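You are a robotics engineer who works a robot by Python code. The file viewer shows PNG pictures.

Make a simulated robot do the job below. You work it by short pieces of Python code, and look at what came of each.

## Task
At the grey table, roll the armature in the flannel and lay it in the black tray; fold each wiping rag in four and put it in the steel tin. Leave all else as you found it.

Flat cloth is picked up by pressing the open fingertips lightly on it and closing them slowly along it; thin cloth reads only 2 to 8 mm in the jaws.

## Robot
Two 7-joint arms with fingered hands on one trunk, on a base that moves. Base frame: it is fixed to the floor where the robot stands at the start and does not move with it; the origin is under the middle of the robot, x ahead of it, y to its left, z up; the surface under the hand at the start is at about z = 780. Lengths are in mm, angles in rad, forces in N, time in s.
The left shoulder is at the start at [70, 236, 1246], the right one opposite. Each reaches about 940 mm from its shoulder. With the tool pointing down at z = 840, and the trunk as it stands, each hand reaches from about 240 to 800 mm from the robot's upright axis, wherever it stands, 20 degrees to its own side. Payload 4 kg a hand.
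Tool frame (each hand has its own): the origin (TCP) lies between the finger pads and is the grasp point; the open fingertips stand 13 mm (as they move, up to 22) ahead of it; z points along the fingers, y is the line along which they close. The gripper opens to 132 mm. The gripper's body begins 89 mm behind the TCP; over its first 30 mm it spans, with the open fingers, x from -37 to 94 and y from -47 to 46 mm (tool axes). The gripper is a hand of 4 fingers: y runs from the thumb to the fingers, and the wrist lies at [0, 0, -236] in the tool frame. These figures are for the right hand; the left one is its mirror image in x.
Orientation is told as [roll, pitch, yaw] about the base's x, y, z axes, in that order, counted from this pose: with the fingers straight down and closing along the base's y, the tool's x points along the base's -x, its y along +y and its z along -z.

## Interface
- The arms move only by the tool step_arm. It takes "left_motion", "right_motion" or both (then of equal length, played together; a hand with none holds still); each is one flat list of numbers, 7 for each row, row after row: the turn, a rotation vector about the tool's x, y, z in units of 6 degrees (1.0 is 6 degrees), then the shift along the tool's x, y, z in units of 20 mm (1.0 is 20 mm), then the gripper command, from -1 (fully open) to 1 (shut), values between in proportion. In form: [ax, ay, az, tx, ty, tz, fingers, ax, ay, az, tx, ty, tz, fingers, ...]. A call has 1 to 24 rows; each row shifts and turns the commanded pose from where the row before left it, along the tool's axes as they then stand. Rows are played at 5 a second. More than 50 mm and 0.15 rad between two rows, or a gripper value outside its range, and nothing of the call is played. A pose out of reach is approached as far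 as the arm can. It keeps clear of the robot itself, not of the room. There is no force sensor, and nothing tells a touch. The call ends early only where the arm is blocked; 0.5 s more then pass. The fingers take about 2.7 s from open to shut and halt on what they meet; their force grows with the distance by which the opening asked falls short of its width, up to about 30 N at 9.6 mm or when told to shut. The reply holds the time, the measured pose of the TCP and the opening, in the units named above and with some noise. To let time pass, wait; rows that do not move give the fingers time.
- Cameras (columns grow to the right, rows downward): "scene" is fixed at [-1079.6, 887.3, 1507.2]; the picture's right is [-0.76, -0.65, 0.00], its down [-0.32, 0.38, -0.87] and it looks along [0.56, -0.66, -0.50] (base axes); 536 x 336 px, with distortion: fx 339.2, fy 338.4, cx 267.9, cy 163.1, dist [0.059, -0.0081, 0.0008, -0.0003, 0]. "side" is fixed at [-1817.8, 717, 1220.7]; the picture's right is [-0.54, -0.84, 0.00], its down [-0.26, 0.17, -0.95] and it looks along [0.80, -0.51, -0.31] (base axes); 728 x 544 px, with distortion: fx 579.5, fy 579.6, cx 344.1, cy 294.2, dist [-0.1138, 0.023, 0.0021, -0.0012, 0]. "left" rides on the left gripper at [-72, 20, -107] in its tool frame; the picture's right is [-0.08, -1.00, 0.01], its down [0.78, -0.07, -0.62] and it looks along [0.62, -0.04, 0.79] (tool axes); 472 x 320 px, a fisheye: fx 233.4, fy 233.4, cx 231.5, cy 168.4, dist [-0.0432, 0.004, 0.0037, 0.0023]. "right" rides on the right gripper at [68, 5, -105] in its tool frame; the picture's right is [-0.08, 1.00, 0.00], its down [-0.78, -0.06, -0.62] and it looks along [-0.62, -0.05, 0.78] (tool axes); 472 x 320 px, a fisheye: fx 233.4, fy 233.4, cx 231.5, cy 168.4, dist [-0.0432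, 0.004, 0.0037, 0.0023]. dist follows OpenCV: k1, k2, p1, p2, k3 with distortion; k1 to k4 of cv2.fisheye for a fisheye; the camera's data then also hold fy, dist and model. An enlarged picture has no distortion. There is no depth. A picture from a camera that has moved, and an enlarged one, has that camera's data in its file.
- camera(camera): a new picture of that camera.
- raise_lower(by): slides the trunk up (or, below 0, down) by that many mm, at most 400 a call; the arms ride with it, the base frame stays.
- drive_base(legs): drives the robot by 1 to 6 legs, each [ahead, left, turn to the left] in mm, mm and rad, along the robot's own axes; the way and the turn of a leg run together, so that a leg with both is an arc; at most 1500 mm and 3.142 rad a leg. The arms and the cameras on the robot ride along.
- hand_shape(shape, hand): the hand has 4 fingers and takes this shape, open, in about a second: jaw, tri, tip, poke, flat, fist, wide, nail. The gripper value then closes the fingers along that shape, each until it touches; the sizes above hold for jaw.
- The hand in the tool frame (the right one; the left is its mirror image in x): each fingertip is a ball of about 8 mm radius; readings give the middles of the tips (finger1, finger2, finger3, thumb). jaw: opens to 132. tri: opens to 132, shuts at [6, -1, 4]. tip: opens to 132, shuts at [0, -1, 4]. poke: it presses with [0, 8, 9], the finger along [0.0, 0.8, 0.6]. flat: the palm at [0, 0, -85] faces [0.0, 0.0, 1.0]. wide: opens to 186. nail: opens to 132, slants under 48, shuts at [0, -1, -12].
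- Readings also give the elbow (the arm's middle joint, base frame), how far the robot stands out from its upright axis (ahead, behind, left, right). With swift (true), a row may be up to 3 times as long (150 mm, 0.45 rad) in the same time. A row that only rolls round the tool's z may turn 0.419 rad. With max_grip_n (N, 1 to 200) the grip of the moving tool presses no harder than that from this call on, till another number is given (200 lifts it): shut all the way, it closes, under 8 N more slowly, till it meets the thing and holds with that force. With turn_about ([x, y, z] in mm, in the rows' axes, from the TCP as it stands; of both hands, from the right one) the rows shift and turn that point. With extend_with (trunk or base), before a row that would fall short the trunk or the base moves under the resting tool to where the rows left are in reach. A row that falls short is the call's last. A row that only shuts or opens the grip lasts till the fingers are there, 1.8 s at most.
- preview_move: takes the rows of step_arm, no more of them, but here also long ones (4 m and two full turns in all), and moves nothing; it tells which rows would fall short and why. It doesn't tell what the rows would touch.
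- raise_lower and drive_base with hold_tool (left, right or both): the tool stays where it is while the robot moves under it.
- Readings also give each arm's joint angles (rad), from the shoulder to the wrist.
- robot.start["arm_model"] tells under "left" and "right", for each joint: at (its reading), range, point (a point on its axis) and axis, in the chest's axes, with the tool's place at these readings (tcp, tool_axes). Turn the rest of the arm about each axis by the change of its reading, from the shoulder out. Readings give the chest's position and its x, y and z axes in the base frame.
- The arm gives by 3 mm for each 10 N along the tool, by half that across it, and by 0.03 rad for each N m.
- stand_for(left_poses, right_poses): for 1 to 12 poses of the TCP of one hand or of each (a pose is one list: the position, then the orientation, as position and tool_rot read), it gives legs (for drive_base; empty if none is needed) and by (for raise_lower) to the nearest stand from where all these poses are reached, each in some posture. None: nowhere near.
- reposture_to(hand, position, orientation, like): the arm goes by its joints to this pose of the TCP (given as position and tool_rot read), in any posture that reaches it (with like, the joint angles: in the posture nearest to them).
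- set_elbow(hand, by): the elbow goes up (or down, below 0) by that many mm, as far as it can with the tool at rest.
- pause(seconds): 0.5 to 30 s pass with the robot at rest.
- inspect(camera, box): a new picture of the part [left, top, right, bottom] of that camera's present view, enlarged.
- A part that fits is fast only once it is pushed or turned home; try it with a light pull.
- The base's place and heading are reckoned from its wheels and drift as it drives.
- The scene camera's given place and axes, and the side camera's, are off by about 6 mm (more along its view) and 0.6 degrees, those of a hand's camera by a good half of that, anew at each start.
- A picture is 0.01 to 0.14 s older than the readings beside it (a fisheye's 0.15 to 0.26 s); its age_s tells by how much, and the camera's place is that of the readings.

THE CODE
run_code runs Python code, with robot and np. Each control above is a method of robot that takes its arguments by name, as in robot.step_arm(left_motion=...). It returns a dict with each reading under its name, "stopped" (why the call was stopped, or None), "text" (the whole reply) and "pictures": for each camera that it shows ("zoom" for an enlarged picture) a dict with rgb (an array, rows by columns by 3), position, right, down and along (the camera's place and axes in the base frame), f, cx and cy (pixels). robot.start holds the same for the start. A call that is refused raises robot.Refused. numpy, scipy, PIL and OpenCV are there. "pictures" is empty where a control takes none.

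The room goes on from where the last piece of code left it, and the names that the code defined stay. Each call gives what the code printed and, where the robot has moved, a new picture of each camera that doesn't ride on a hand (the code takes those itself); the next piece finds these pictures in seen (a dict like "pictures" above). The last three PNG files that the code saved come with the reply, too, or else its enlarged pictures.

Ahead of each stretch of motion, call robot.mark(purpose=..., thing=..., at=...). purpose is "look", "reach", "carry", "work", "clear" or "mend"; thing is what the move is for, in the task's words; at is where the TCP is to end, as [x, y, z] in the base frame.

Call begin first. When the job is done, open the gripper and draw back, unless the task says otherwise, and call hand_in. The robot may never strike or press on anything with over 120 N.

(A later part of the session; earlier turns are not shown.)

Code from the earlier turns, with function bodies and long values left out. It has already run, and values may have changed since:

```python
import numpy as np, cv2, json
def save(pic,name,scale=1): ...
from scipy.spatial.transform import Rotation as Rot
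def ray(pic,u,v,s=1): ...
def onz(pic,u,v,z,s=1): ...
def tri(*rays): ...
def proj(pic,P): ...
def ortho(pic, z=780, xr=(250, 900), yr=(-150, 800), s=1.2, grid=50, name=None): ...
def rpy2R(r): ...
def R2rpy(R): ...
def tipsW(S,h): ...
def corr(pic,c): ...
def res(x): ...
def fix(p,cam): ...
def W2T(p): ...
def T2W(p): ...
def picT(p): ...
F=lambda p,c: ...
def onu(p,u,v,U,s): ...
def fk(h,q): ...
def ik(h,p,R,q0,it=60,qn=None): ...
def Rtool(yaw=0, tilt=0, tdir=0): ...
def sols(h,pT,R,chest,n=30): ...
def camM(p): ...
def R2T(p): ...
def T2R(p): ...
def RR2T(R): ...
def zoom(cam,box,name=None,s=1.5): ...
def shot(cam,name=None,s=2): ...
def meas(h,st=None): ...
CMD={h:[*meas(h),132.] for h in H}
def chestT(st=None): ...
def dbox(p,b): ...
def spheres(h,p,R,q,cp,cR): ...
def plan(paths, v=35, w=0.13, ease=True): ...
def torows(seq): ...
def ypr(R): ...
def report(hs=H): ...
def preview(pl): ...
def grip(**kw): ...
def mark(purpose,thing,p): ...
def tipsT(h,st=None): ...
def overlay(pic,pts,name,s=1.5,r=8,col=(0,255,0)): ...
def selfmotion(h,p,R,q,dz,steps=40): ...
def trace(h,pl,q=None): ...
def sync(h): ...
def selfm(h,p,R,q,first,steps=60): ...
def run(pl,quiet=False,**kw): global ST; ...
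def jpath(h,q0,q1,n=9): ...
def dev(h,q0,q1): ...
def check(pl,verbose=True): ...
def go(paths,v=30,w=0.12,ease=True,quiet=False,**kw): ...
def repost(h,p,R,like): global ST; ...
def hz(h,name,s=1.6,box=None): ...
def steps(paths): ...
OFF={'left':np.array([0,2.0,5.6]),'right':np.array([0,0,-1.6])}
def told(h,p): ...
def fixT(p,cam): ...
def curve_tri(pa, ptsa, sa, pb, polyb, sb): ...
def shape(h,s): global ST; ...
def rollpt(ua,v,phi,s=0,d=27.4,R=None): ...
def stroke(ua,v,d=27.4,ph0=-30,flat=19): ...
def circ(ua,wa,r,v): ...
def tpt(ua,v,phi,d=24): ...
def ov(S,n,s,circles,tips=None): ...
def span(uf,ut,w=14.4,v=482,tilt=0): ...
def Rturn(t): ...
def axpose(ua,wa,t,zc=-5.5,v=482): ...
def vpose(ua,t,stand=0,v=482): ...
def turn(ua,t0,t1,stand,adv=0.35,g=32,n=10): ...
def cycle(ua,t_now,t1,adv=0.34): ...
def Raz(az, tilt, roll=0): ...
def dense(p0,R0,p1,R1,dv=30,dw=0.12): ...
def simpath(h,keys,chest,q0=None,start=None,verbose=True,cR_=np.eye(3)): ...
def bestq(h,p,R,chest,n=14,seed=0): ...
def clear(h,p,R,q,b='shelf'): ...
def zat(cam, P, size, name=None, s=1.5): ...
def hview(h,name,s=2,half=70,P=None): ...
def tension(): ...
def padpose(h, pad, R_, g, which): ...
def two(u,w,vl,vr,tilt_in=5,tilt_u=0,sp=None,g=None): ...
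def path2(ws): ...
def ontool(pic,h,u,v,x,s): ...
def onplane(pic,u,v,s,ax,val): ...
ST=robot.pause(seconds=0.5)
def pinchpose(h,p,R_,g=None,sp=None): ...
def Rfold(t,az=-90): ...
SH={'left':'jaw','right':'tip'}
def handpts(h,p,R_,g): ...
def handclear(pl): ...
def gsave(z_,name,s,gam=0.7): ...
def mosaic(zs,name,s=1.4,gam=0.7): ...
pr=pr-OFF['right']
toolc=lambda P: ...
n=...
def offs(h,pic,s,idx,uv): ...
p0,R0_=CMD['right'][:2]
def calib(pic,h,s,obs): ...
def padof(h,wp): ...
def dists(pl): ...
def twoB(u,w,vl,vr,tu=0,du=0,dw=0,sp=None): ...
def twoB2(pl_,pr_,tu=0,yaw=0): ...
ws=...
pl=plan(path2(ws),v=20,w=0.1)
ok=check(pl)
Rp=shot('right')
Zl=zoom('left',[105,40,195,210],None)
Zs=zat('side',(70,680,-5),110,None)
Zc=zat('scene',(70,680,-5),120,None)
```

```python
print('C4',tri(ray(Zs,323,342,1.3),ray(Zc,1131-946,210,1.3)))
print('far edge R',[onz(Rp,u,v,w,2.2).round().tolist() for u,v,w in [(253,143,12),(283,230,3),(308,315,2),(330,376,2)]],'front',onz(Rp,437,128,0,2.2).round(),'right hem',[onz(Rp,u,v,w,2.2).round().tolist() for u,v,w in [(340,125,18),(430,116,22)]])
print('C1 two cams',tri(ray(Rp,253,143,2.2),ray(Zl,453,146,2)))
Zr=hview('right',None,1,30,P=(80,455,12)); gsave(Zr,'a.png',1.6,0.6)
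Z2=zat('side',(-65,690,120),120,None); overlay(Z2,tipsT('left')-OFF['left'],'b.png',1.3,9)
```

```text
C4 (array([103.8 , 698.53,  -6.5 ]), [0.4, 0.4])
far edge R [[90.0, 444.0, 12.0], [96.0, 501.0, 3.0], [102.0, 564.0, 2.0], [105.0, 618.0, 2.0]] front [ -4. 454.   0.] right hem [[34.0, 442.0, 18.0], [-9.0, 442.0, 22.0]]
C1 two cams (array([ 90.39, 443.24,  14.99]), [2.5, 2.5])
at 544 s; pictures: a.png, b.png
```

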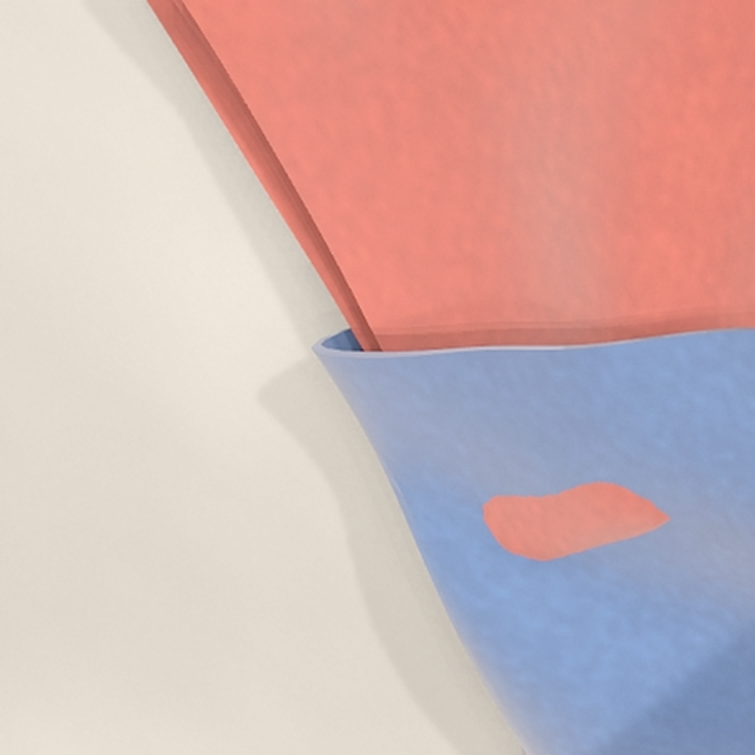

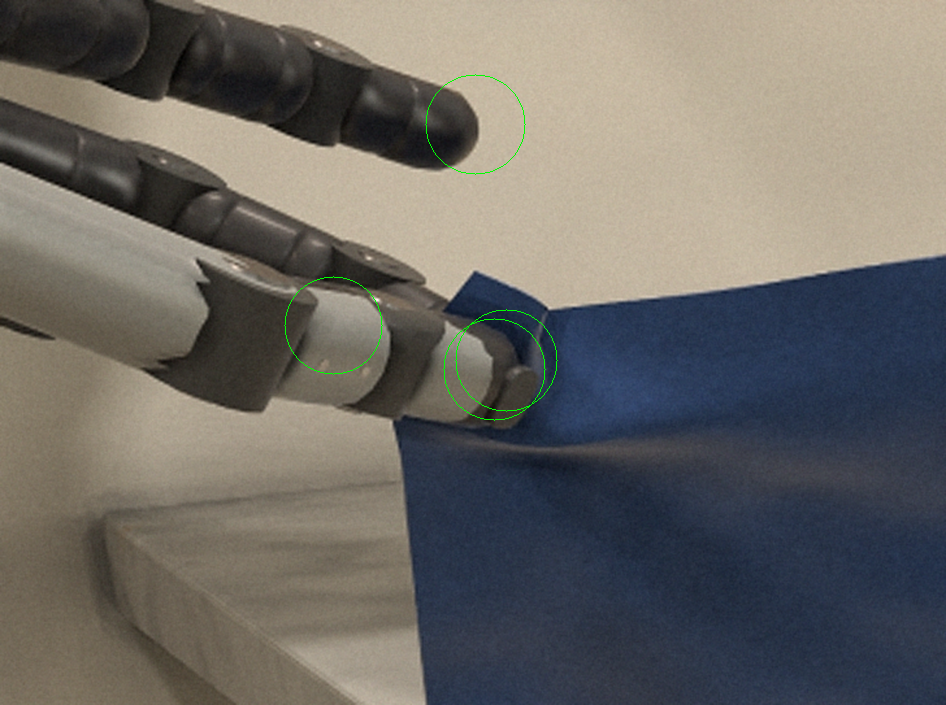

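```python
ws=[twoB2((-44,686,106),(-38,468,108),6),twoB2((8,685,86),(8,466,90),-3),twoB2((48,684,60),(45,465,68),-9),twoB2((72,684,36),(67,464,48),-13)]
pl=plan(path2(ws),v=20,w=0.1); ok=check(pl); d=handclear(pl); assert ok
mark('work','blue wiping rag',(79,464,30)); run(pl)
Zc=zat('scene',(40,570,20),300,'b.png',1.6); Lp=shot('left','c.png',2.2); Rp=shot('right','a.png',2.2)
```

```text
left rows 10 ikerr 0.001 {} q [ 0.84  0.72 -1.46  0.83 -0.82  0.92  1.91] min margin 0.64 (J5)
right rows 10 ikerr 0.000 {} q [ 1.33 -0.03 -2.08  0.93 -1.05  0.34 -0.53] min margin 0.37 (J5)
hand-hand (186, 0, (15, 5)) {}
left at [ 72.8 688.8  43.1] err [-1.  -1.7  0.4] rot err 0.001 grip 0.0 q [0.827, 0.756, -1.442, 0.894, -0.805, 0.887, 1.93]
right at [ 68.4 463.   49.4] err [-0.3 -1.2 -0.2] rot err 0.003 grip 0.0 q [1.333, -0.002, -2.056, 0.972, -1.061, 0.307, -0.527]
t 546.6
at 547 s; pictures: scene, side, b.png, c.png, a.png
```

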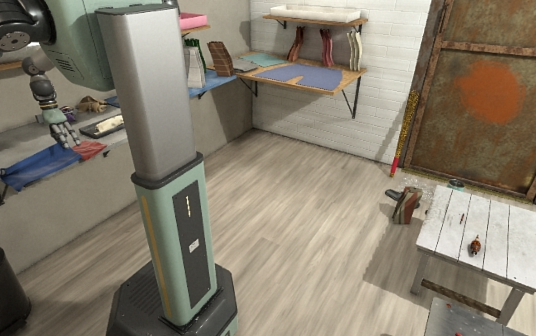

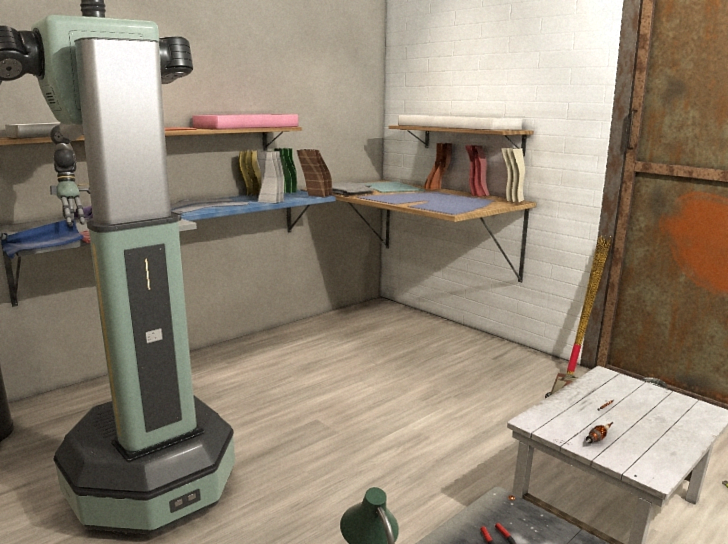

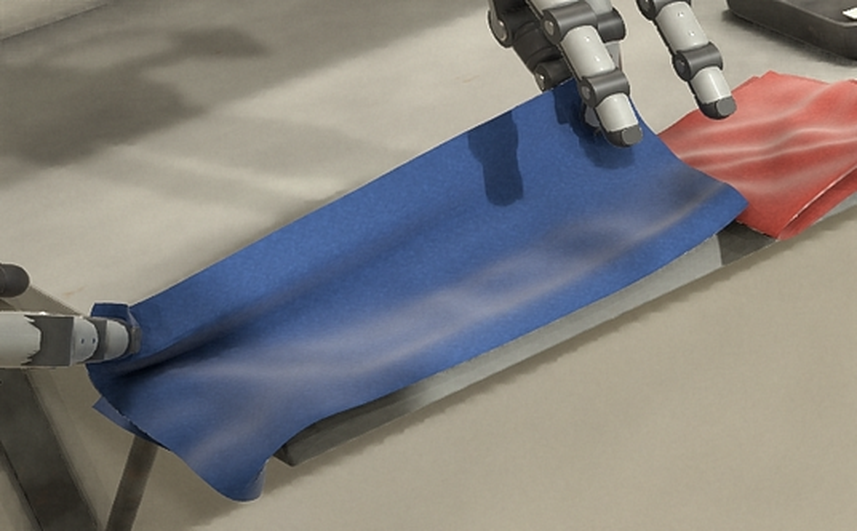

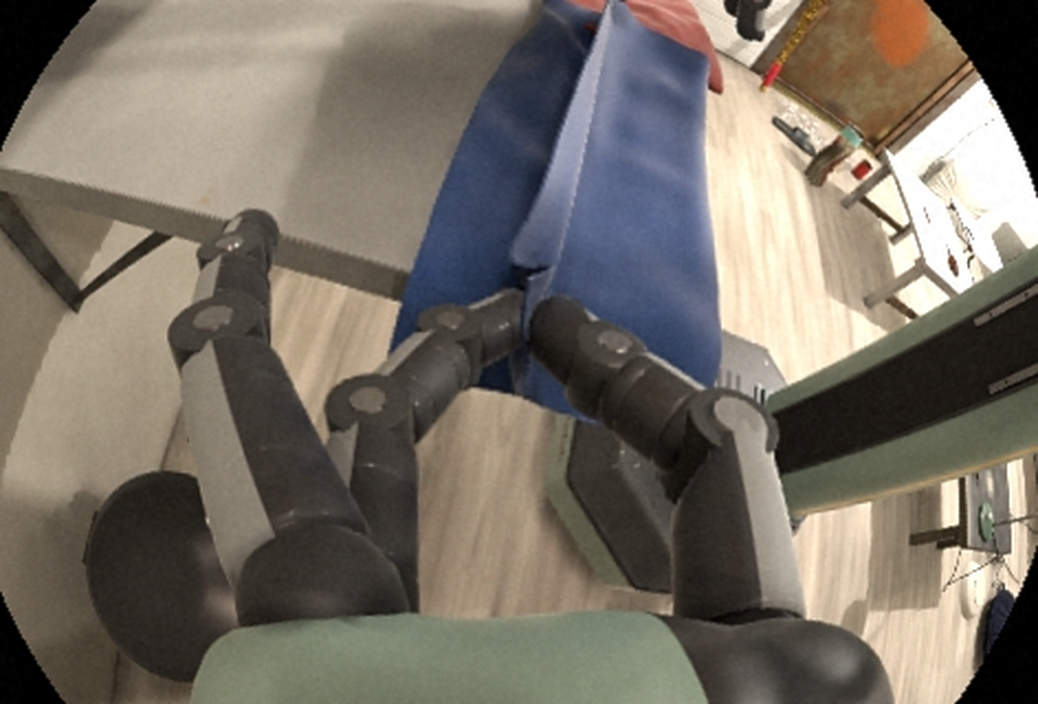

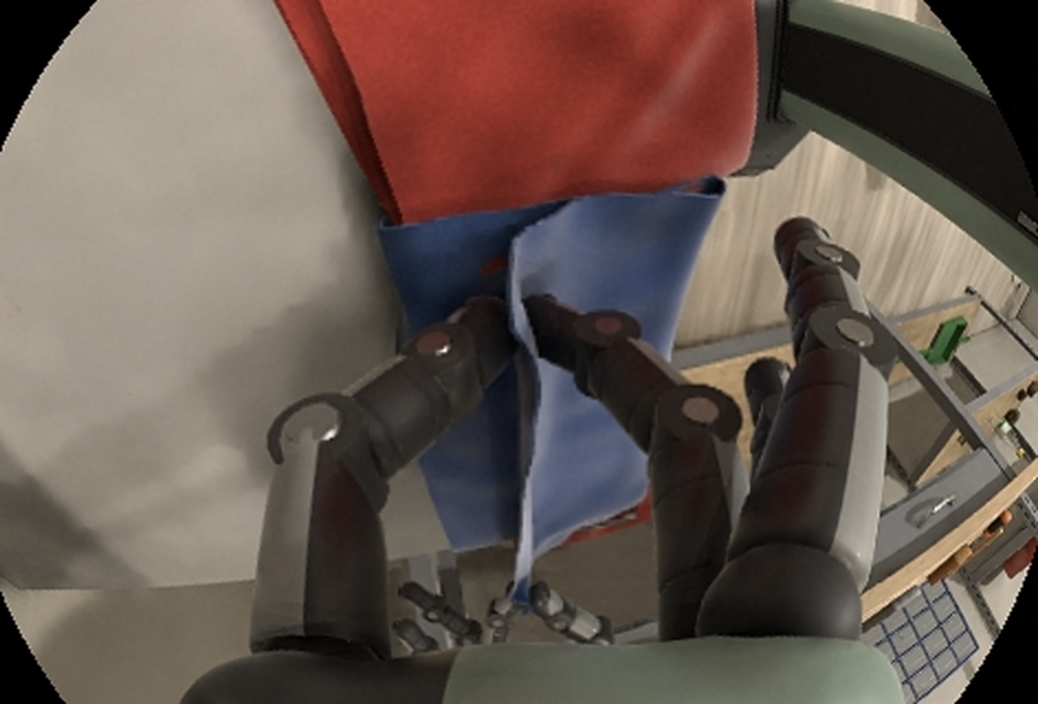

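```python
print('R',[onz(Rp,u,v,w,2.2).round().tolist() for u,v,w in [(380,229,13),(402,305,4),(425,470,2),(452,550,2)]],'crease',onz(Rp,724,186,18,2.2).round(),'front',onz(Rp,672,355,0,2.2).round(),'red',[onz(Rp,u,v,w,2.2).round().tolist() for u,v,w in [(748,168,0),(275,2,5),(322,2,12)]])
print('L',[onz(Lp,u,v,w,2.2).round().tolist() for u,v,w in [(505,60,3),(465,130,2),(432,215,2),(411,272,2)]],'edge',onz(Lp,300,240,0,2.2).round(),'crease',onz(Lp,716,290,5,2.2).round())
```

```text
R [[96.0, 444.0, 13.0], [95.0, 478.0, 4.0], [105.0, 574.0, 2.0], [106.0, 660.0, 2.0]] crease [-14. 444.  18.] front [-16. 535.   0.] red [[-38.0, 445.0, 0.0], [112.0, 372.0, 5.0], [99.0, 376.0, 12.0]]
L [[108.0, 521.0, 3.0], [112.0, 582.0, 2.0], [112.0, 631.0, 2.0], [112.0, 657.0, 2.0]] edge [153. 655.   0.] crease [ -3. 621.   5.]
at 547 s; pictures: none, as the robot has not moved
```

```python
ws=[twoB2((91,684,14),(80,464,30),-15)]
pl=plan(path2(ws),v=12,w=0.1); assert check(pl); run(pl)
pL0,pR0=CMD['left'][0],CMD['right'][0]
mark('clear','blue wiping rag',(100,464,70))
D_=[([0,0,0],6),([5,0,1],18),([11,0,4],30),([16,0,7],42),([18,0,12],54)]
run(steps({'left':[(pL0+d,None,g) for d,g in D_]+[(pL0+[18,14,18],None,60)],'right':[(pR0+d,None,g) for d,g in D_]+[(pR0+[18,0,32],None,60)]}))
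Zc=zat('scene',(40,570,20),300,'b.png',1.6); Lp=shot('left','c.png',2.2); Rp=shot('right','a.png',2.2)
```

```text
left rows 4 ikerr 0.001 {} q [ 0.89  0.57 -1.63  0.55 -0.75  1.09  1.95] min margin 0.52 (J4)
right rows 4 ikerr 0.001 {} q [ 1.27 -0.14 -2.17  0.66 -1.06  0.5  -0.64] min margin 0.26 (J2)
left at [ 91.3 689.   21. ] err [-1.6 -1.4  0.3] rot err 0.007 grip 0.0 q [0.874, 0.613, -1.573, 0.635, -0.775, 1.026, 1.934]
right at [ 81.  461.5  31.2] err [-0.9 -2.6 -0.3] rot err 0.003 grip 0.0 q [1.286, -0.099, -2.131, 0.738, -1.059, 0.445, -0.62]
t 549.0
left at [109.  702.9  39.2] err [-1.9 -1.5  0.5] rot err 0.005 grip 43.8 q [0.937, 0.592, -1.649, 0.567, -0.778, 1.108, 1.955]
right at [ 99.5 462.5  63.7] err [-0.3 -1.7  0.2] rot err 0.003 grip 42.9 q [1.344, -0.112, -2.129, 0.719, -1.105, 0.496, -0.639]
t 551.4
at 552 s; pictures: scene, side, b.png, c.png, a.png
```

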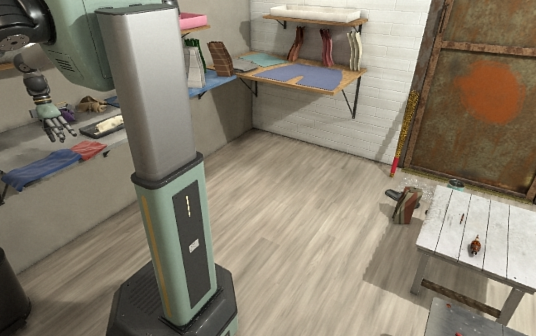

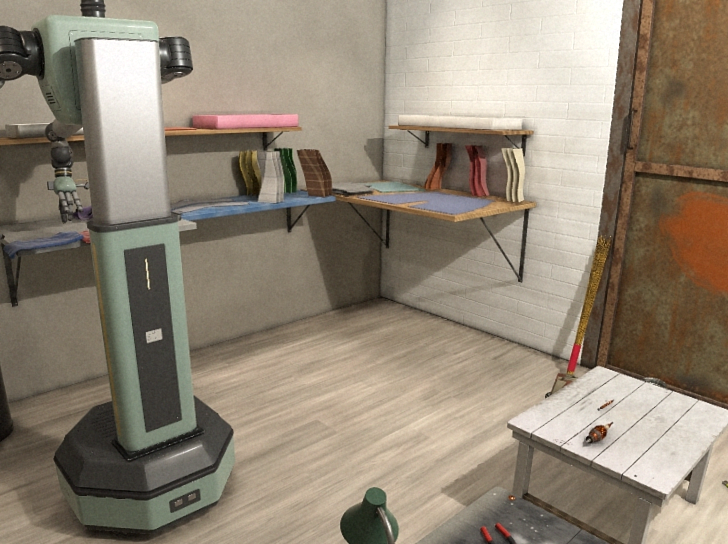

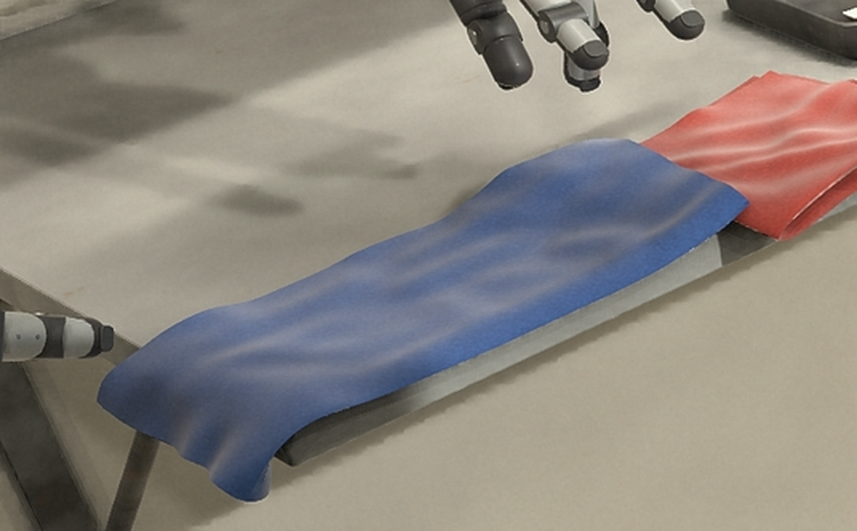

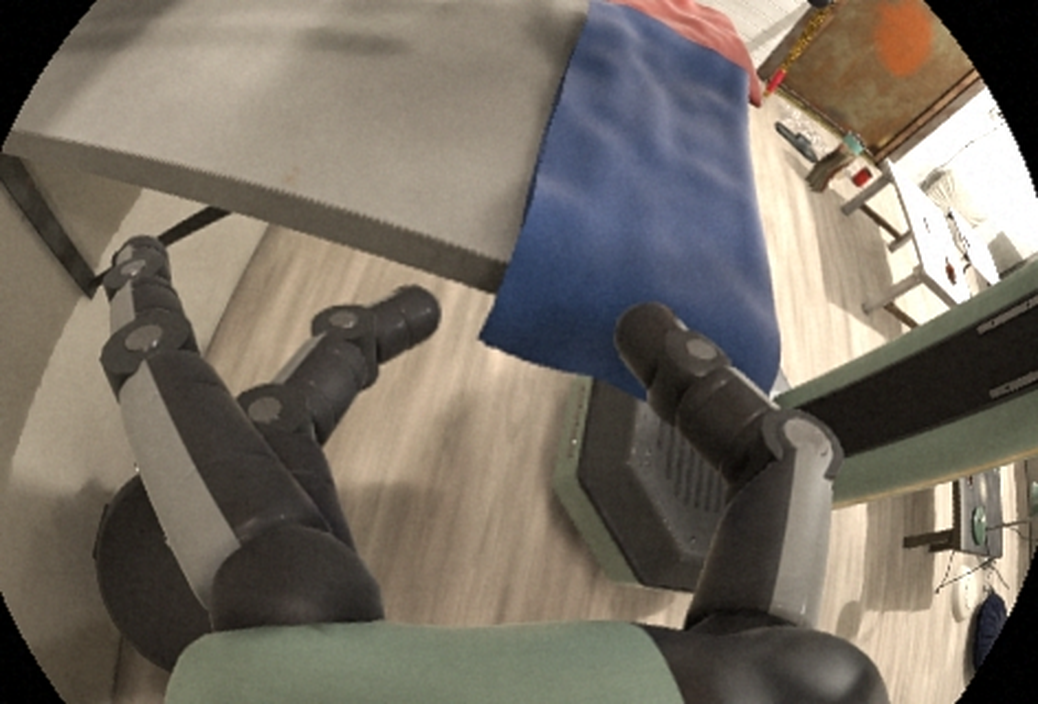

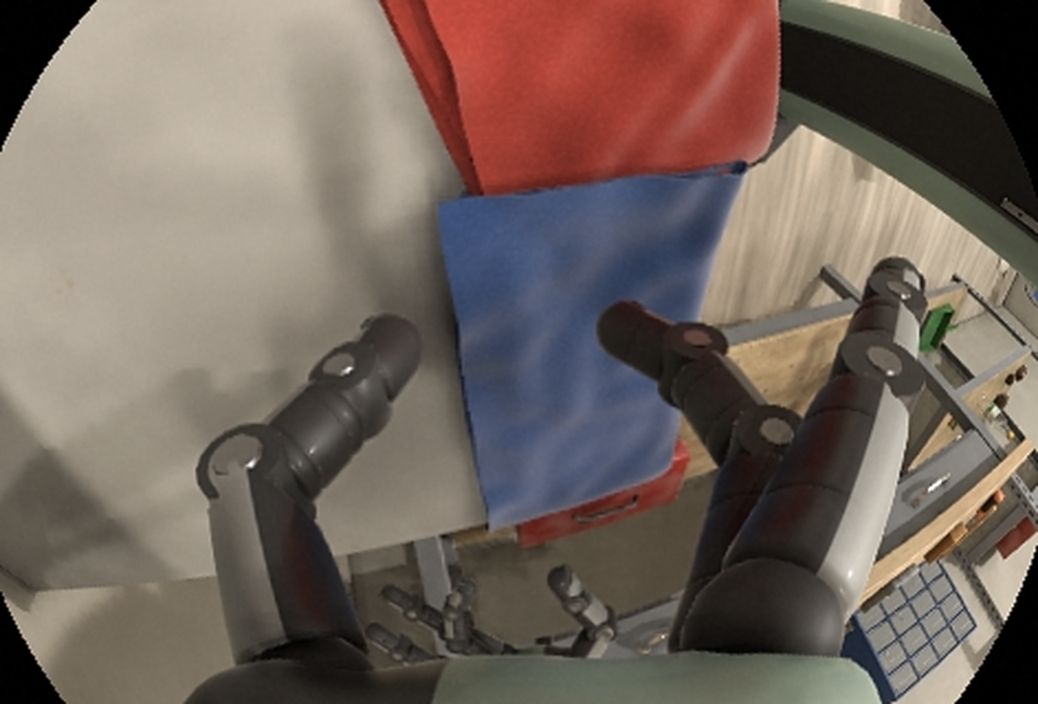

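```python
pL=[((100,735,42),Raz(-88,64,-268),70),((75,752,30),Raz(-87,70,-235),90),((55,752,18),Raz(-87,72,-200),110)]
pR=[((85,445,95),Rtool(100,8,60),70),((30,405,110),Raz(42,28,5),90),((-35,375,95),Raz(45,50,0),110)]
pl=plan({'left':pL,'right':pR},v=30,w=0.135); ok=check(pl); d=handclear(pl); assert ok
mark('reach',"blue wiping rag's left edge",(46,684,8)); run(pl)
shape('left','jaw'); shape('right','jaw'); SH.update(left='jaw',right='jaw')
p0=CMD['left'][0]; n=9
pr=plan({'right':[((-70,362,62),Raz(34,64,0),100),((-78,362,36),Raz(24,70,0),80)]},v=12,w=0.075); print(len(pr['right'])-1)
n=len(pr['right'])-1
pl={'left':[tuple(CMD['left'])]+[(p0,Raz(-87,72,r),132-(132-100)*(i+1)/n) for i,r in enumerate(np.linspace(-200,0,n+1)[1:])],'right':pr['right']}
ok=check(pl); d=handclear(pl); print(ok)
```

```text
left rows 14 ikerr 0.012 {} q [ 0.7   0.46 -1.73  0.11 -0.    1.64  1.01] min margin 0.07 (J4)
right rows 14 ikerr 0.001 {} q [ 1.19  0.81 -2.46  2.08  0.57 -0.56 -2.08] min margin 0.10 (J3)
hand-hand (210, 0, (15, 5)) {}
Traceback (most recent call last):
  File "code246", line 3, in <module>
    pl=plan({'left':pL,'right':pR},v=30,w=0.135); ok=check(pl); d=handclear(pl); assert ok
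                                                                                        ^^
AssertionError
at 552 s; pictures: none, as the robot has not moved
```

```python
pL=[((98,722,48),Raz(-86,61,-268),70),((72,732,52),Raz(-85,62,-235),90),((48,734,50),Raz(-84,63,-200),110)]
pl=plan({'left':pL,'right':pR},v=30,w=0.135); ok=check(pl); d=handclear(pl); assert ok
mark('reach',"blue wiping rag's left edge",(46,684,8)); run(pl)
shape('left','jaw'); shape('right','jaw'); SH.update(left='jaw',right='jaw')
p0=CMD['left'][0]
pr=plan({'right':[((-70,362,62),Raz(34,64,0),100),((-78,362,36),Raz(24,70,0),80)]},v=12,w=0.075)
n=len(pr['right'])-1; print(n)
pl={'left':[tuple(CMD['left'])]+[(p0,Raz(-84,63,r),132-(132-100)*(i+1)/n) for i,r in enumerate(np.linspace(-200,-12,n+1)[1:])],'right':pr['right']}
ok=check(pl); d=handclear(pl); print(ok); preview(pl)
```

```text
left rows 14 ikerr 0.001 {} q [ 0.88  0.91 -1.77  1.03 -0.24  1.03  0.89] min margin 0.45 (J4)
right rows 14 ikerr 0.001 {} q [ 1.19  0.81 -2.46  2.08  0.57 -0.56 -2.08] min margin 0.10 (J3)
hand-hand (210, 0, (15, 5)) {}
left at [ 44.9 732.2  50.5] err [-3.1 -1.8  0.5] rot err 0.004 grip 107.7 q [0.873, 0.927, -1.752, 1.063, -0.258, 1.011, 0.874]
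right at [-36.1 373.2  94.6] err [-1.1 -1.8 -0.4] rot err 0.002 grip 110.1 q [0.983, 0.939, -2.176, 2.093, 0.431, -0.522, -2.189]
t 555.5
left jaw None [[-22.4, 74.4, 4.8], [0.1, 73.9, 4.7], [22.7, 75.0, 4.4], [0.0, -75.7, 3.3]]
right jaw None [[22.9, 76.0, 5.1], [0.0, 74.3, 5.7], [-23.0, 71.3, 7.6], [0.1, -75.0, 4.0]]
9
left rows 9 ikerr 0.001 {} q [ 1.01  0.74 -2.48  0.82  0.96  0.94 -1.45] min margin 0.09 (J3)
right rows 9 ikerr 0.001 {} q [ 0.41  0.65 -2.1   1.66  1.31 -0.32 -2.44] min margin 0.16 (J5)
hand-hand (270, 0, (5, 15)) {}
True
every row is in reach
at 557 s; pictures: scene, side
```

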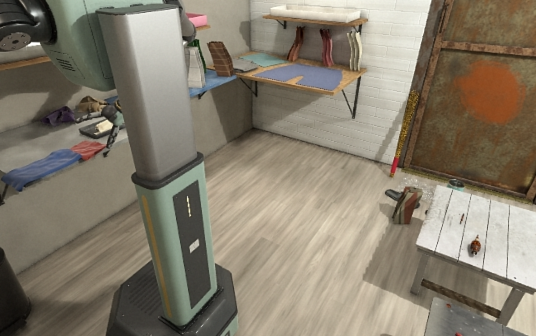

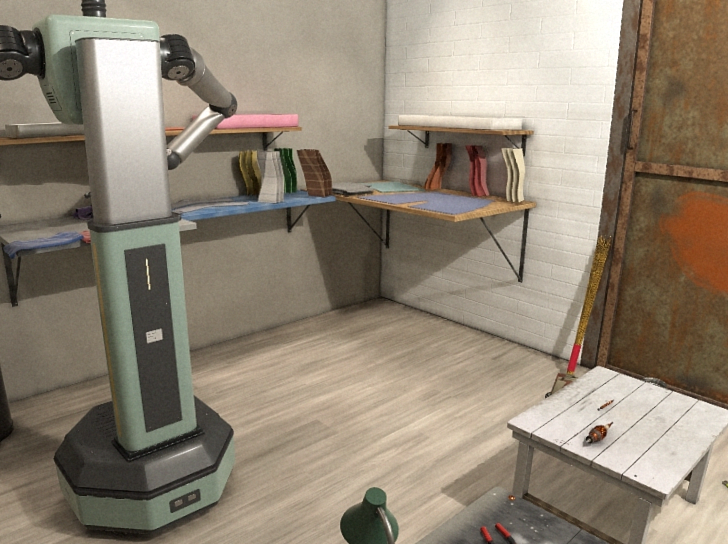

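```python
run(pl,quiet=True)
RgL2=Raz(-87,72,0)
go({'left':[(padpose('left',(46,735,-35),Raz(-86,69,-3),92,1),Raz(-86,69,-3),92),(padpose('left',(46,708,-57),RgL2,84,1),RgL2,84)]},v=18,w=0.1)
report(['right'])
Lp=shot('left','a.png',2.2); Zs=zat('side',(40,670,0),190,'c.png',1.3); Rp=shot('right','b.png',2.2); print(tipsT('left')-OFF['left'])
```

```text
left rows 6 ikerr 0.001 {} q [ 0.65  0.44 -1.74  0.21  0.31  1.52 -2.22] min margin 0.17 (J4)
left at [ 47.  698.2  -2. ] err [-1.6 -0.9  0.6] rot err 0.004 grip 83.4 q [0.649, 0.492, -1.772, 0.309, 0.433, 1.459, -2.117]
t 562.1
right at [-79.2 359.7  36. ] err [-1.2 -2.3  0. ] rot err 0.005 grip 79.5 q [0.351, 0.679, -2.016, 1.686, 1.264, -0.279, -2.475]
[[ 69.31 707.51 -57.02]
 [ 46.34 706.32 -56.15]
 [ 24.15 705.6  -56.93]
 [ 47.58 677.1   40.44]]
at 562 s; pictures: scene, side, a.png, c.png, b.png
```

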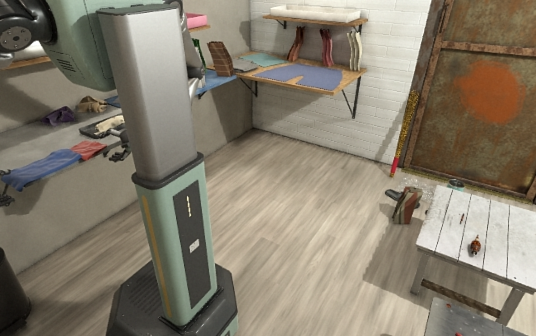

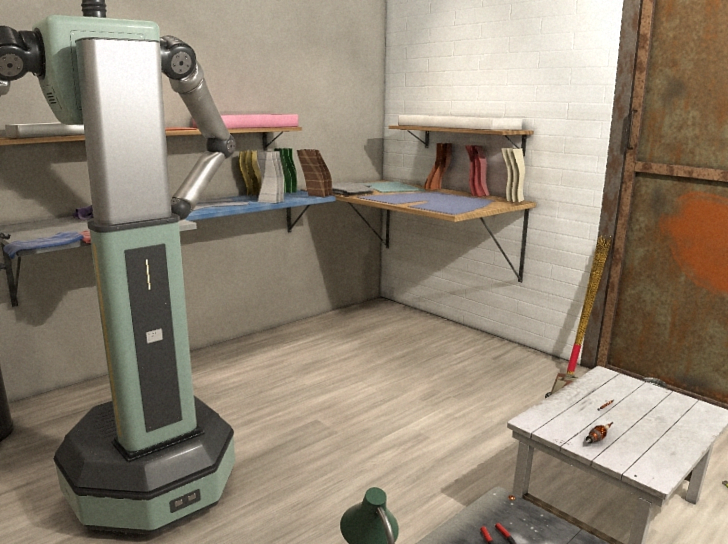

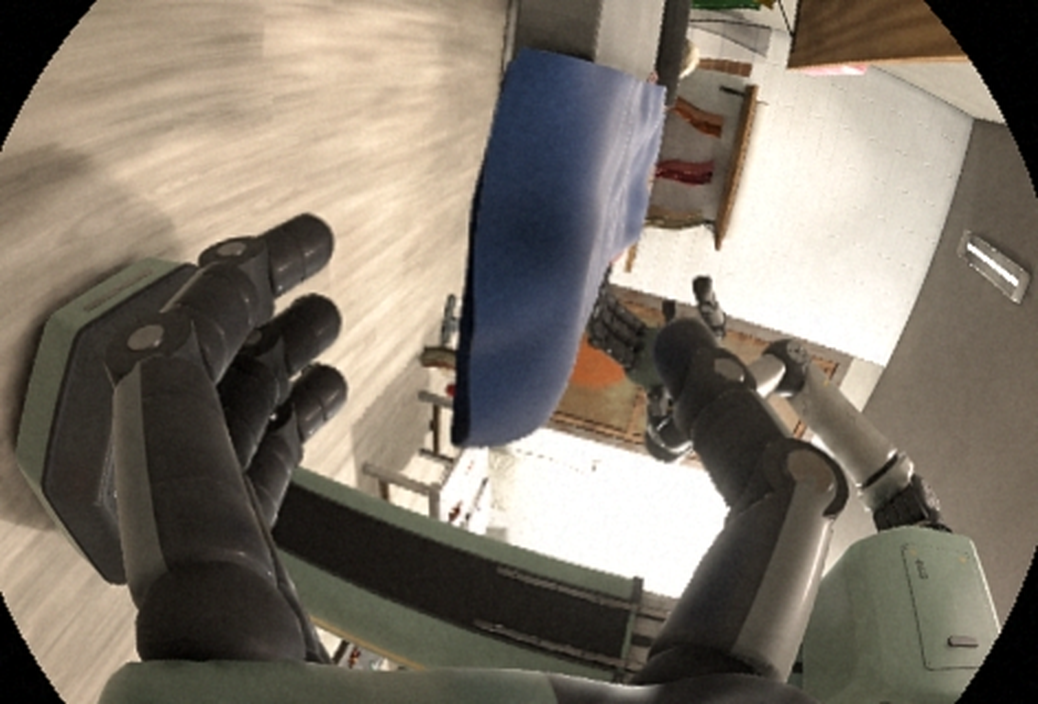

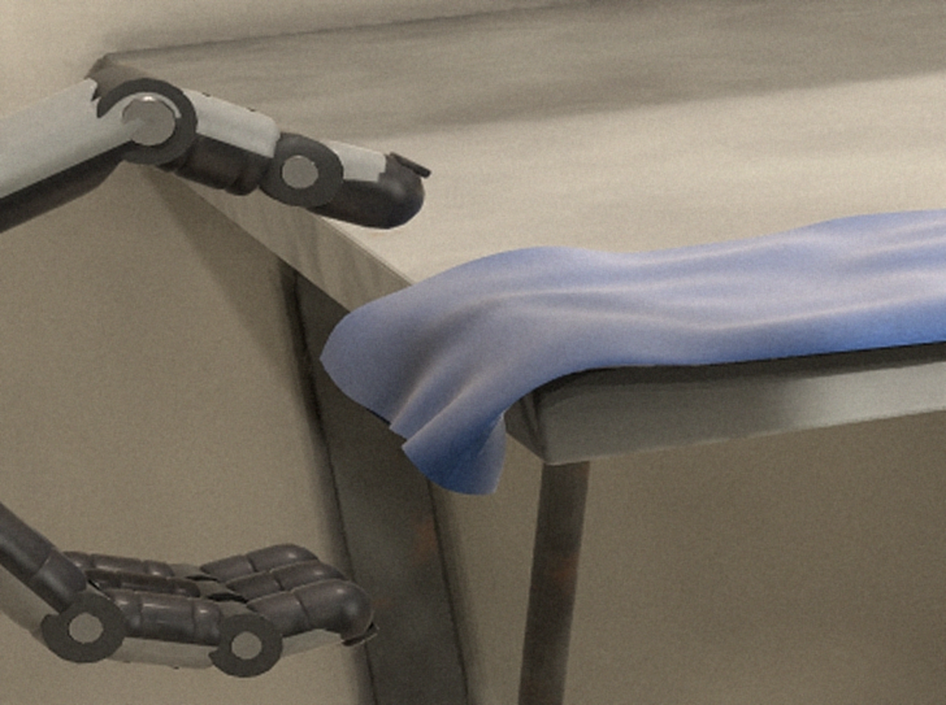

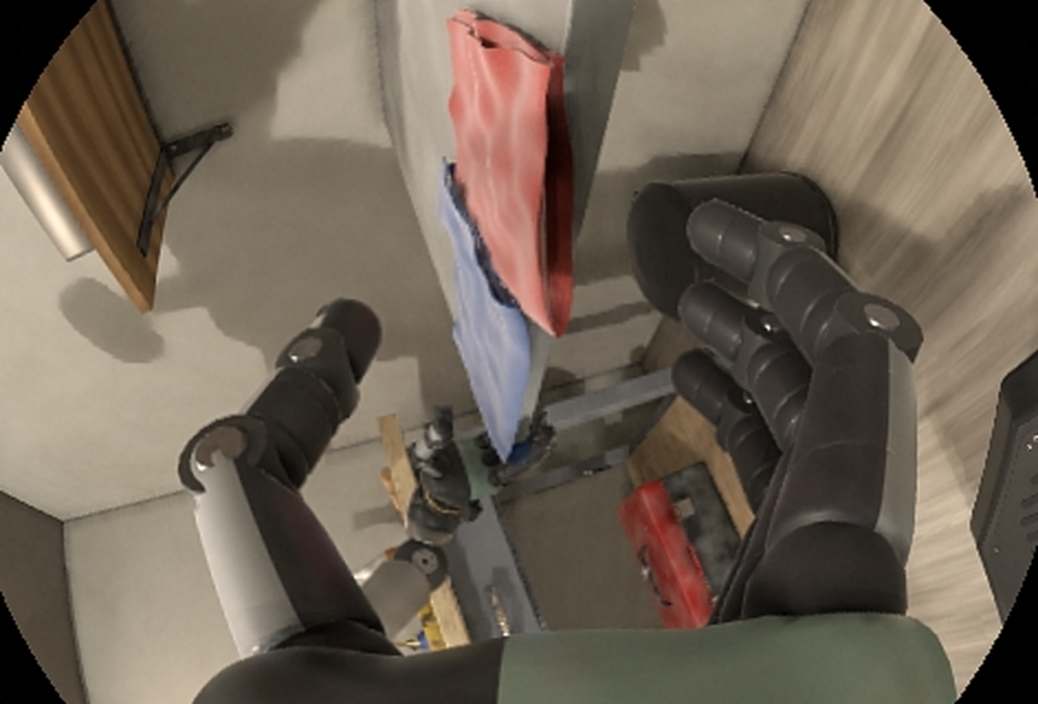

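```python
print('corner',tri(ray(Lp,522,50,2.2),ray(Zs,321,358,1.3)),'front',tri(ray(Lp,462,444,2.2),ray(Zs,402,445,1.3)))
W_=[((47,676,-49),68),((47,669,-39),56),((47,675,-30),48),((47,679,-18),40),((47,681,-8),28),((47,682,-3),16),((47,682,-1),4)]
pl=plan({'left':[(padpose('left',p,RgL2,g,1),RgL2,g) for p,g in W_]},v=11); assert check(pl)
pl['left']+= [(pl['left'][-1][0],RgL2,-18)]*2
run(pl,max_grip_n=8); print(ST['left_fingertips'])
Lp=hview('left','a.png',2,110); Zs=zat('side',(40,690,-5),170,'c.png',1.3)
```

```text
corner (array([115.94, 690.74, -12.23]), [0.9, 0.9]) front (array([ 13.95, 693.4 , -16.03]), [0.2, 0.2])
left rows 10 ikerr 0.001 {} q [ 0.67  0.54 -1.86  0.42  0.67  1.36 -1.89] min margin 0.17 (J4)
left at [ 47.8 684.2  15.8] err [-1.1 -1.2  0.4] rot err 0.004 grip 2.4 q [0.709, 0.592, -1.918, 0.536, 0.651, 1.299, -1.922]
t 565.3
[[-23.2, 6.5, 3.9], [0.4, 11.4, 4.8], [23.1, 6.5, 3.3], [-0.3, -7.0, 2.2]]
at 566 s; pictures: scene, side, a.png, c.png
```

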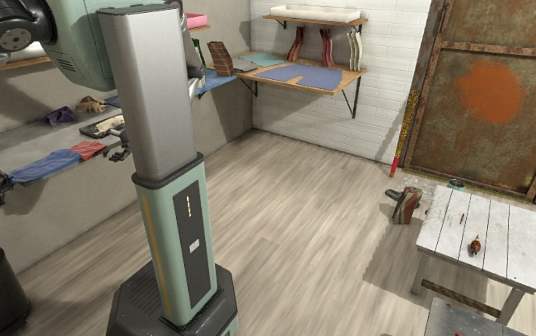

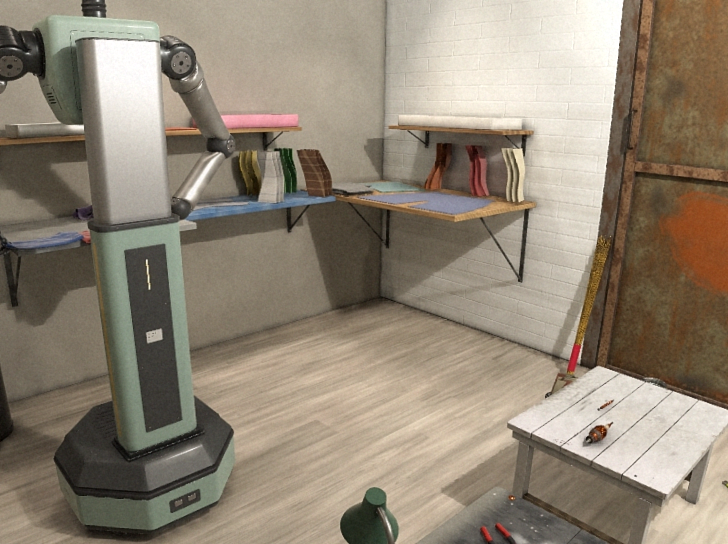

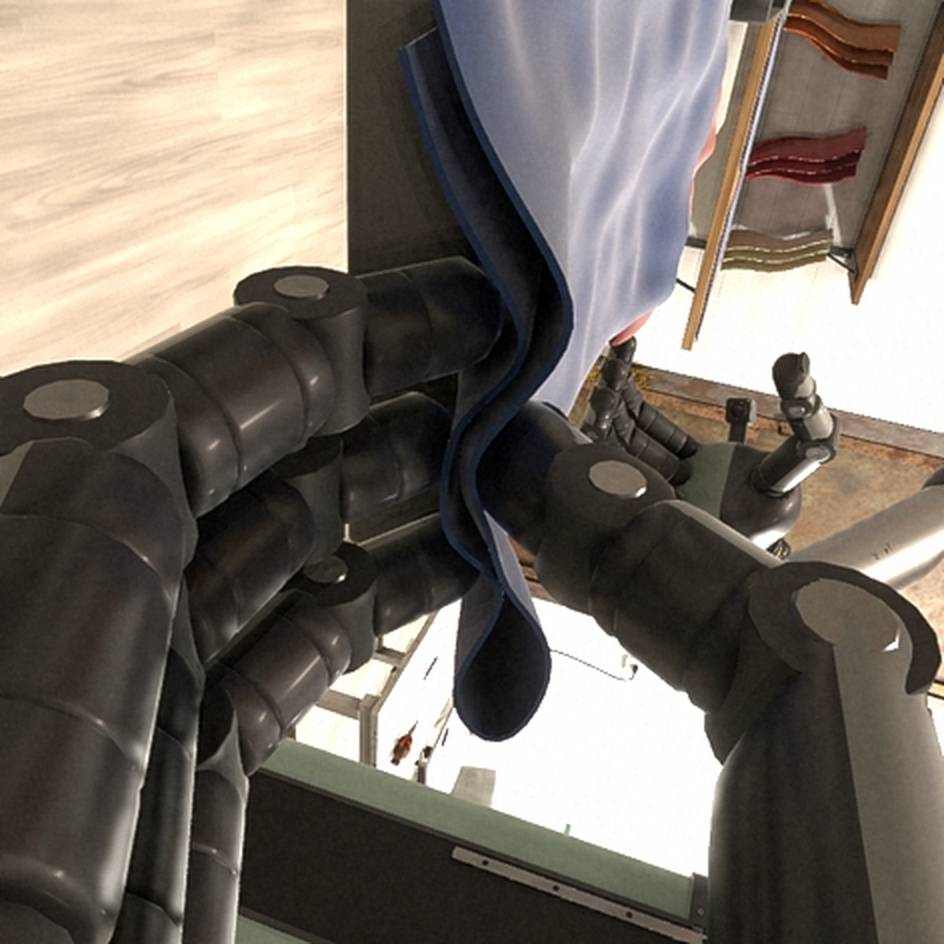

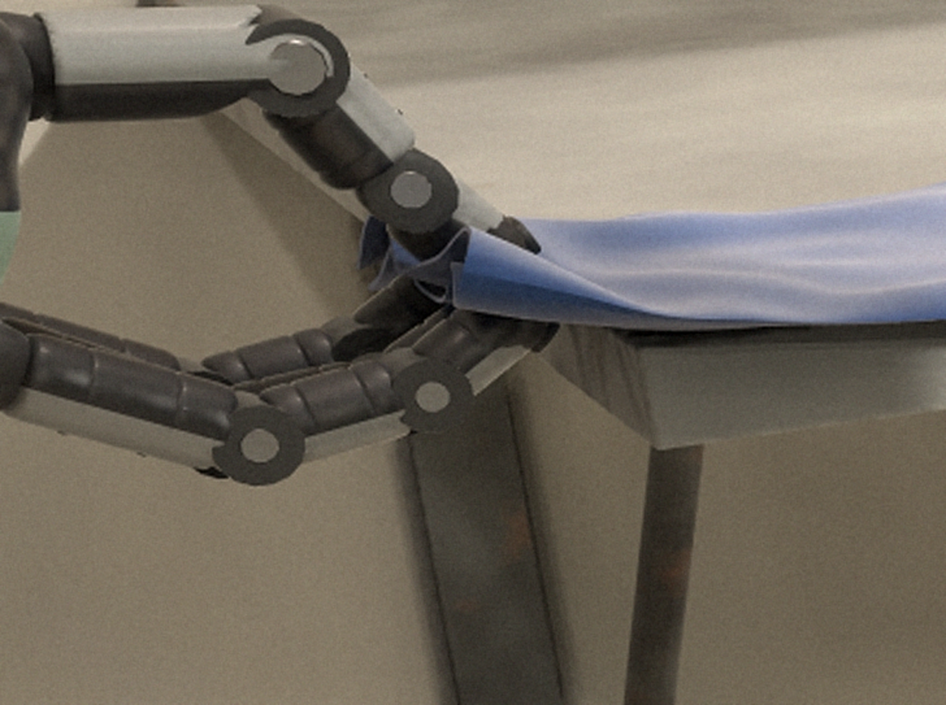

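```python
mark('work','blue wiping rag',(51,471,33))
A_=[((47,672,40),62,-88),((47,646,74),48,-89),((48,610,95),32,-90),((49,568,100),18,-90),((50,526,86),6,-90),((51,494,62),-4,-90)]
pl=plan({'left':[pinchpose('left',p,Rfold(t,az)) for p,t,az in A_]},v=24,w=0.11); ok=check(pl); d=handclear(pl); assert ok and d>15
run(pl); print(ST['left_fingertips'])
Lp=shot('left','a.png',2.2); Zs=zat('side',(40,520,35),220,'c.png',1.3); Zc=zat('scene',(40,500,35),240,'b.png',1.3)
```

```text
left rows 14 ikerr 0.001 {} q [ 1.62 -0.05 -2.43  1.43 -0.79  0.15 -1.62] min margin 0.04 (J3)
hand-hand (118, 14, (17, 15)) {('left', 'table'): (np.float64(6.2), 0, 10)}
left at [ 50.4 495.1  70.8] err [-2.6 -1.6  0.1] rot err 0.007 grip 0.0 q [1.52, 0.04, -2.231, 1.419, -0.981, 0.026, -1.731]
t 569.5
[[-23.2, 4.5, 3.1], [0.2, 11.7, 6.0], [22.9, 3.5, 3.2], [-0.2, -6.3, 1.6]]
at 570 s; pictures: scene, side, a.png, c.png, b.png
```

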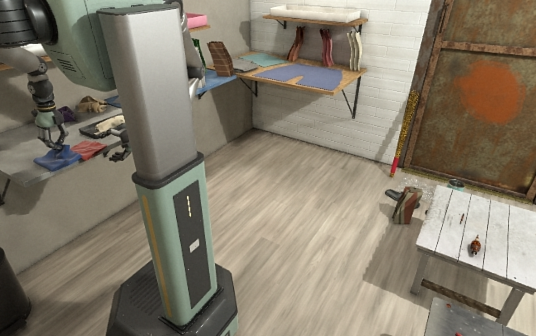

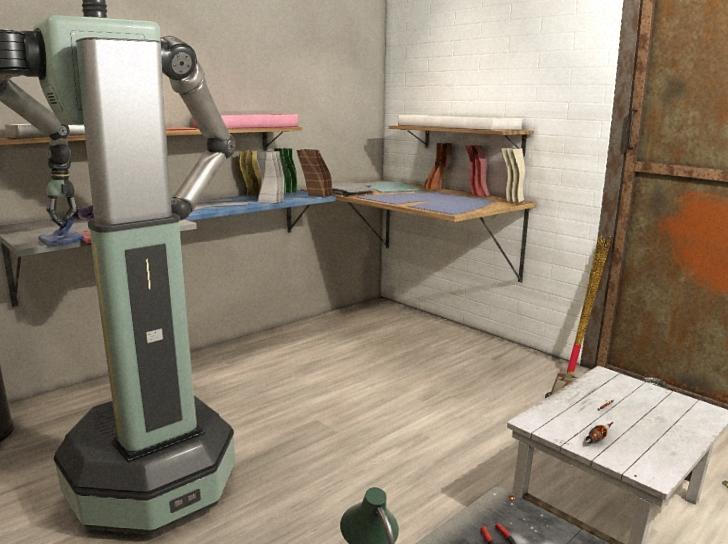

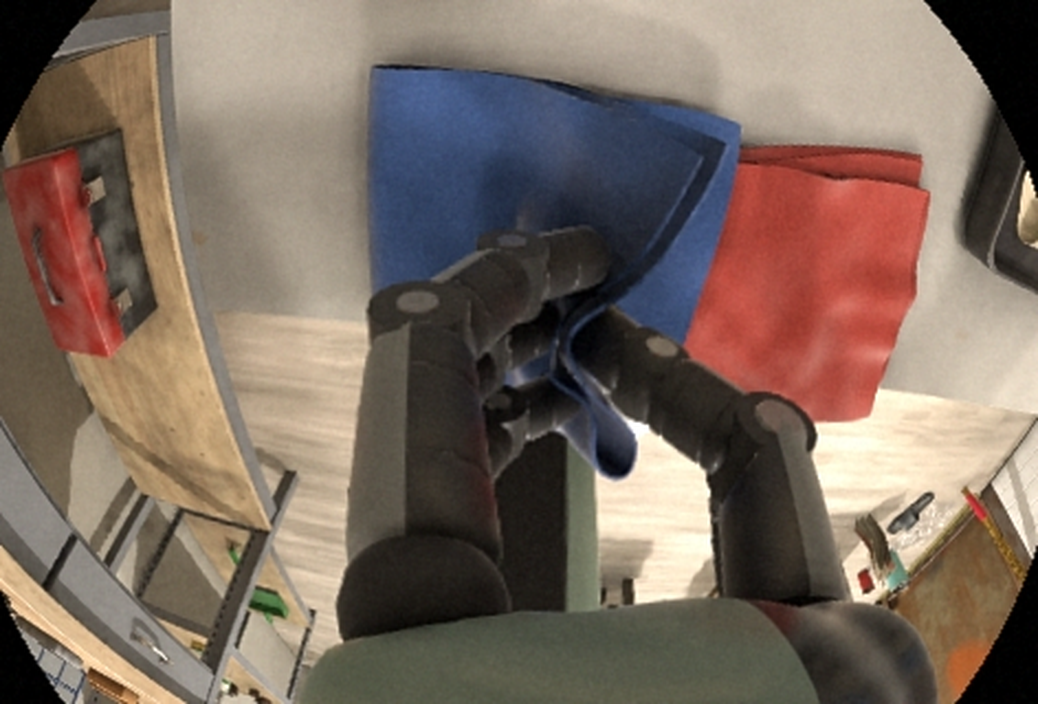

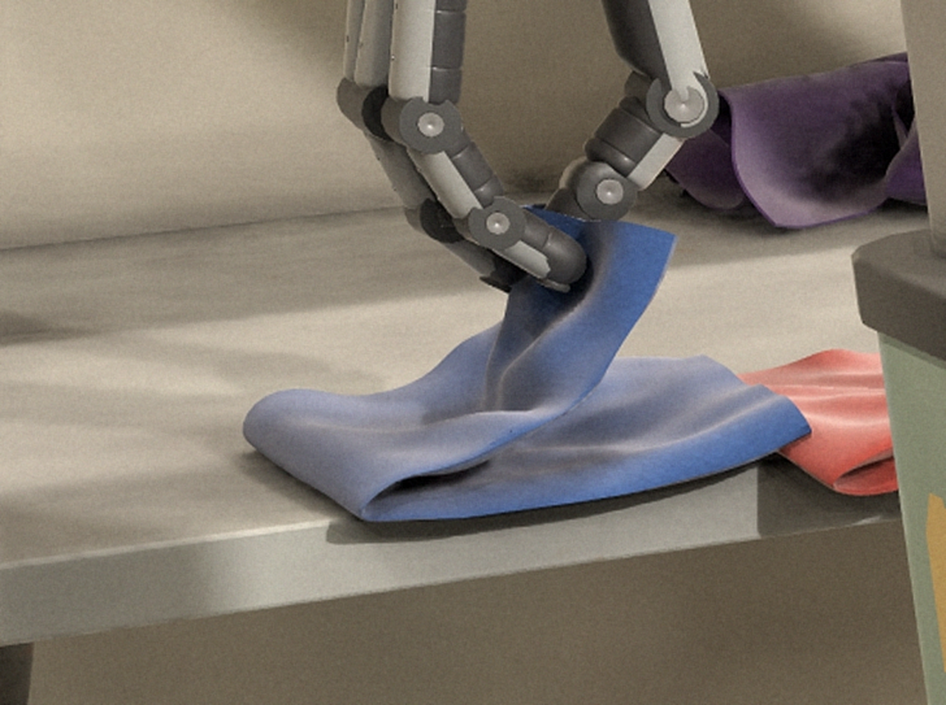

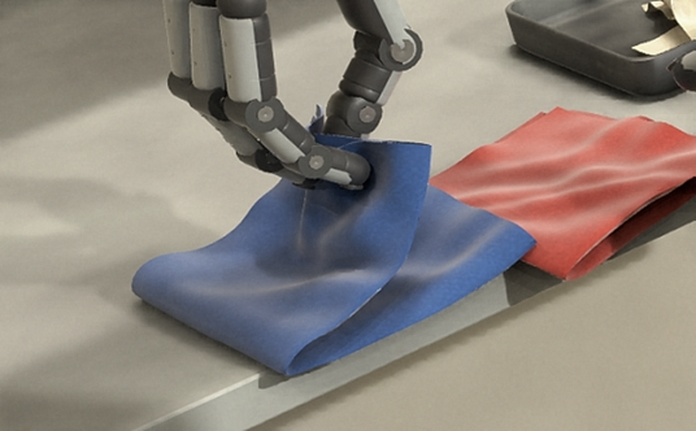

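```python
print('right edge',[onz(Lp,u,v,w,2.2).round(1).tolist() for u,v,w in [(741,126,20),(686,340,22)]],'crease',[onz(Lp,u,v,8,2.2).round(1).tolist() for u,v in [(373,66),(372,290)]], 'side',tri(ray(Zs,810,430,1.3),ray(Zc,536,242,1.3)))
go({'left':[pinchpose('left',(50,480,47),Rfold(-10)),pinchpose('left',(50,471,35),Rfold(-14))]},v=14,w=0.08)
p0=CMD['left'][0]
mark('clear','blue wiping rag',(50,455,85))
run(steps({'left':[(p0,None,6),(p0+[0,-5,1],None,18),(p0+[0,-11,4],None,30),(p0+[0,-16,8],None,42),(p0+[0,-18,18],None,52),(p0+[0,-16,40],None,58)]}))
Lp=shot('left','a.png',2.2); Zs=zat('side',(40,510,25),220,'c.png',1.3); Zc=zat('scene',(30,460,25),260,'b.png',1.5)
```

```text
right edge [[108.9, 450.2, 20.0], [30.9, 450.9, 22.0]] crease [[113.7, 566.0, 8.0], [28.7, 568.2, 8.0]] side (array([-14.99, 445.11,  10.49]), [0.5, 0.5])
left rows 4 ikerr 0.000 {} q [ 1.42 -0.21 -2.31  1.1  -1.11  0.12 -1.75] min margin 0.19 (J2)
left at [ 50.  471.5  43.2] err [-2.  -1.5 -0.4] rot err 0.008 grip 0.0 q [1.395, -0.19, -2.25, 1.105, -1.152, 0.059, -1.772]
t 570.8
left at [ 49.5 455.1  83.2] err [-2.5 -1.9 -0.4] rot err 0.010 grip 40.5 q [1.454, -0.187, -2.166, 1.164, -1.236, 0.058, -1.749]
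t 572.9
at 573 s; pictures: scene, side, a.png, c.png, b.png
```

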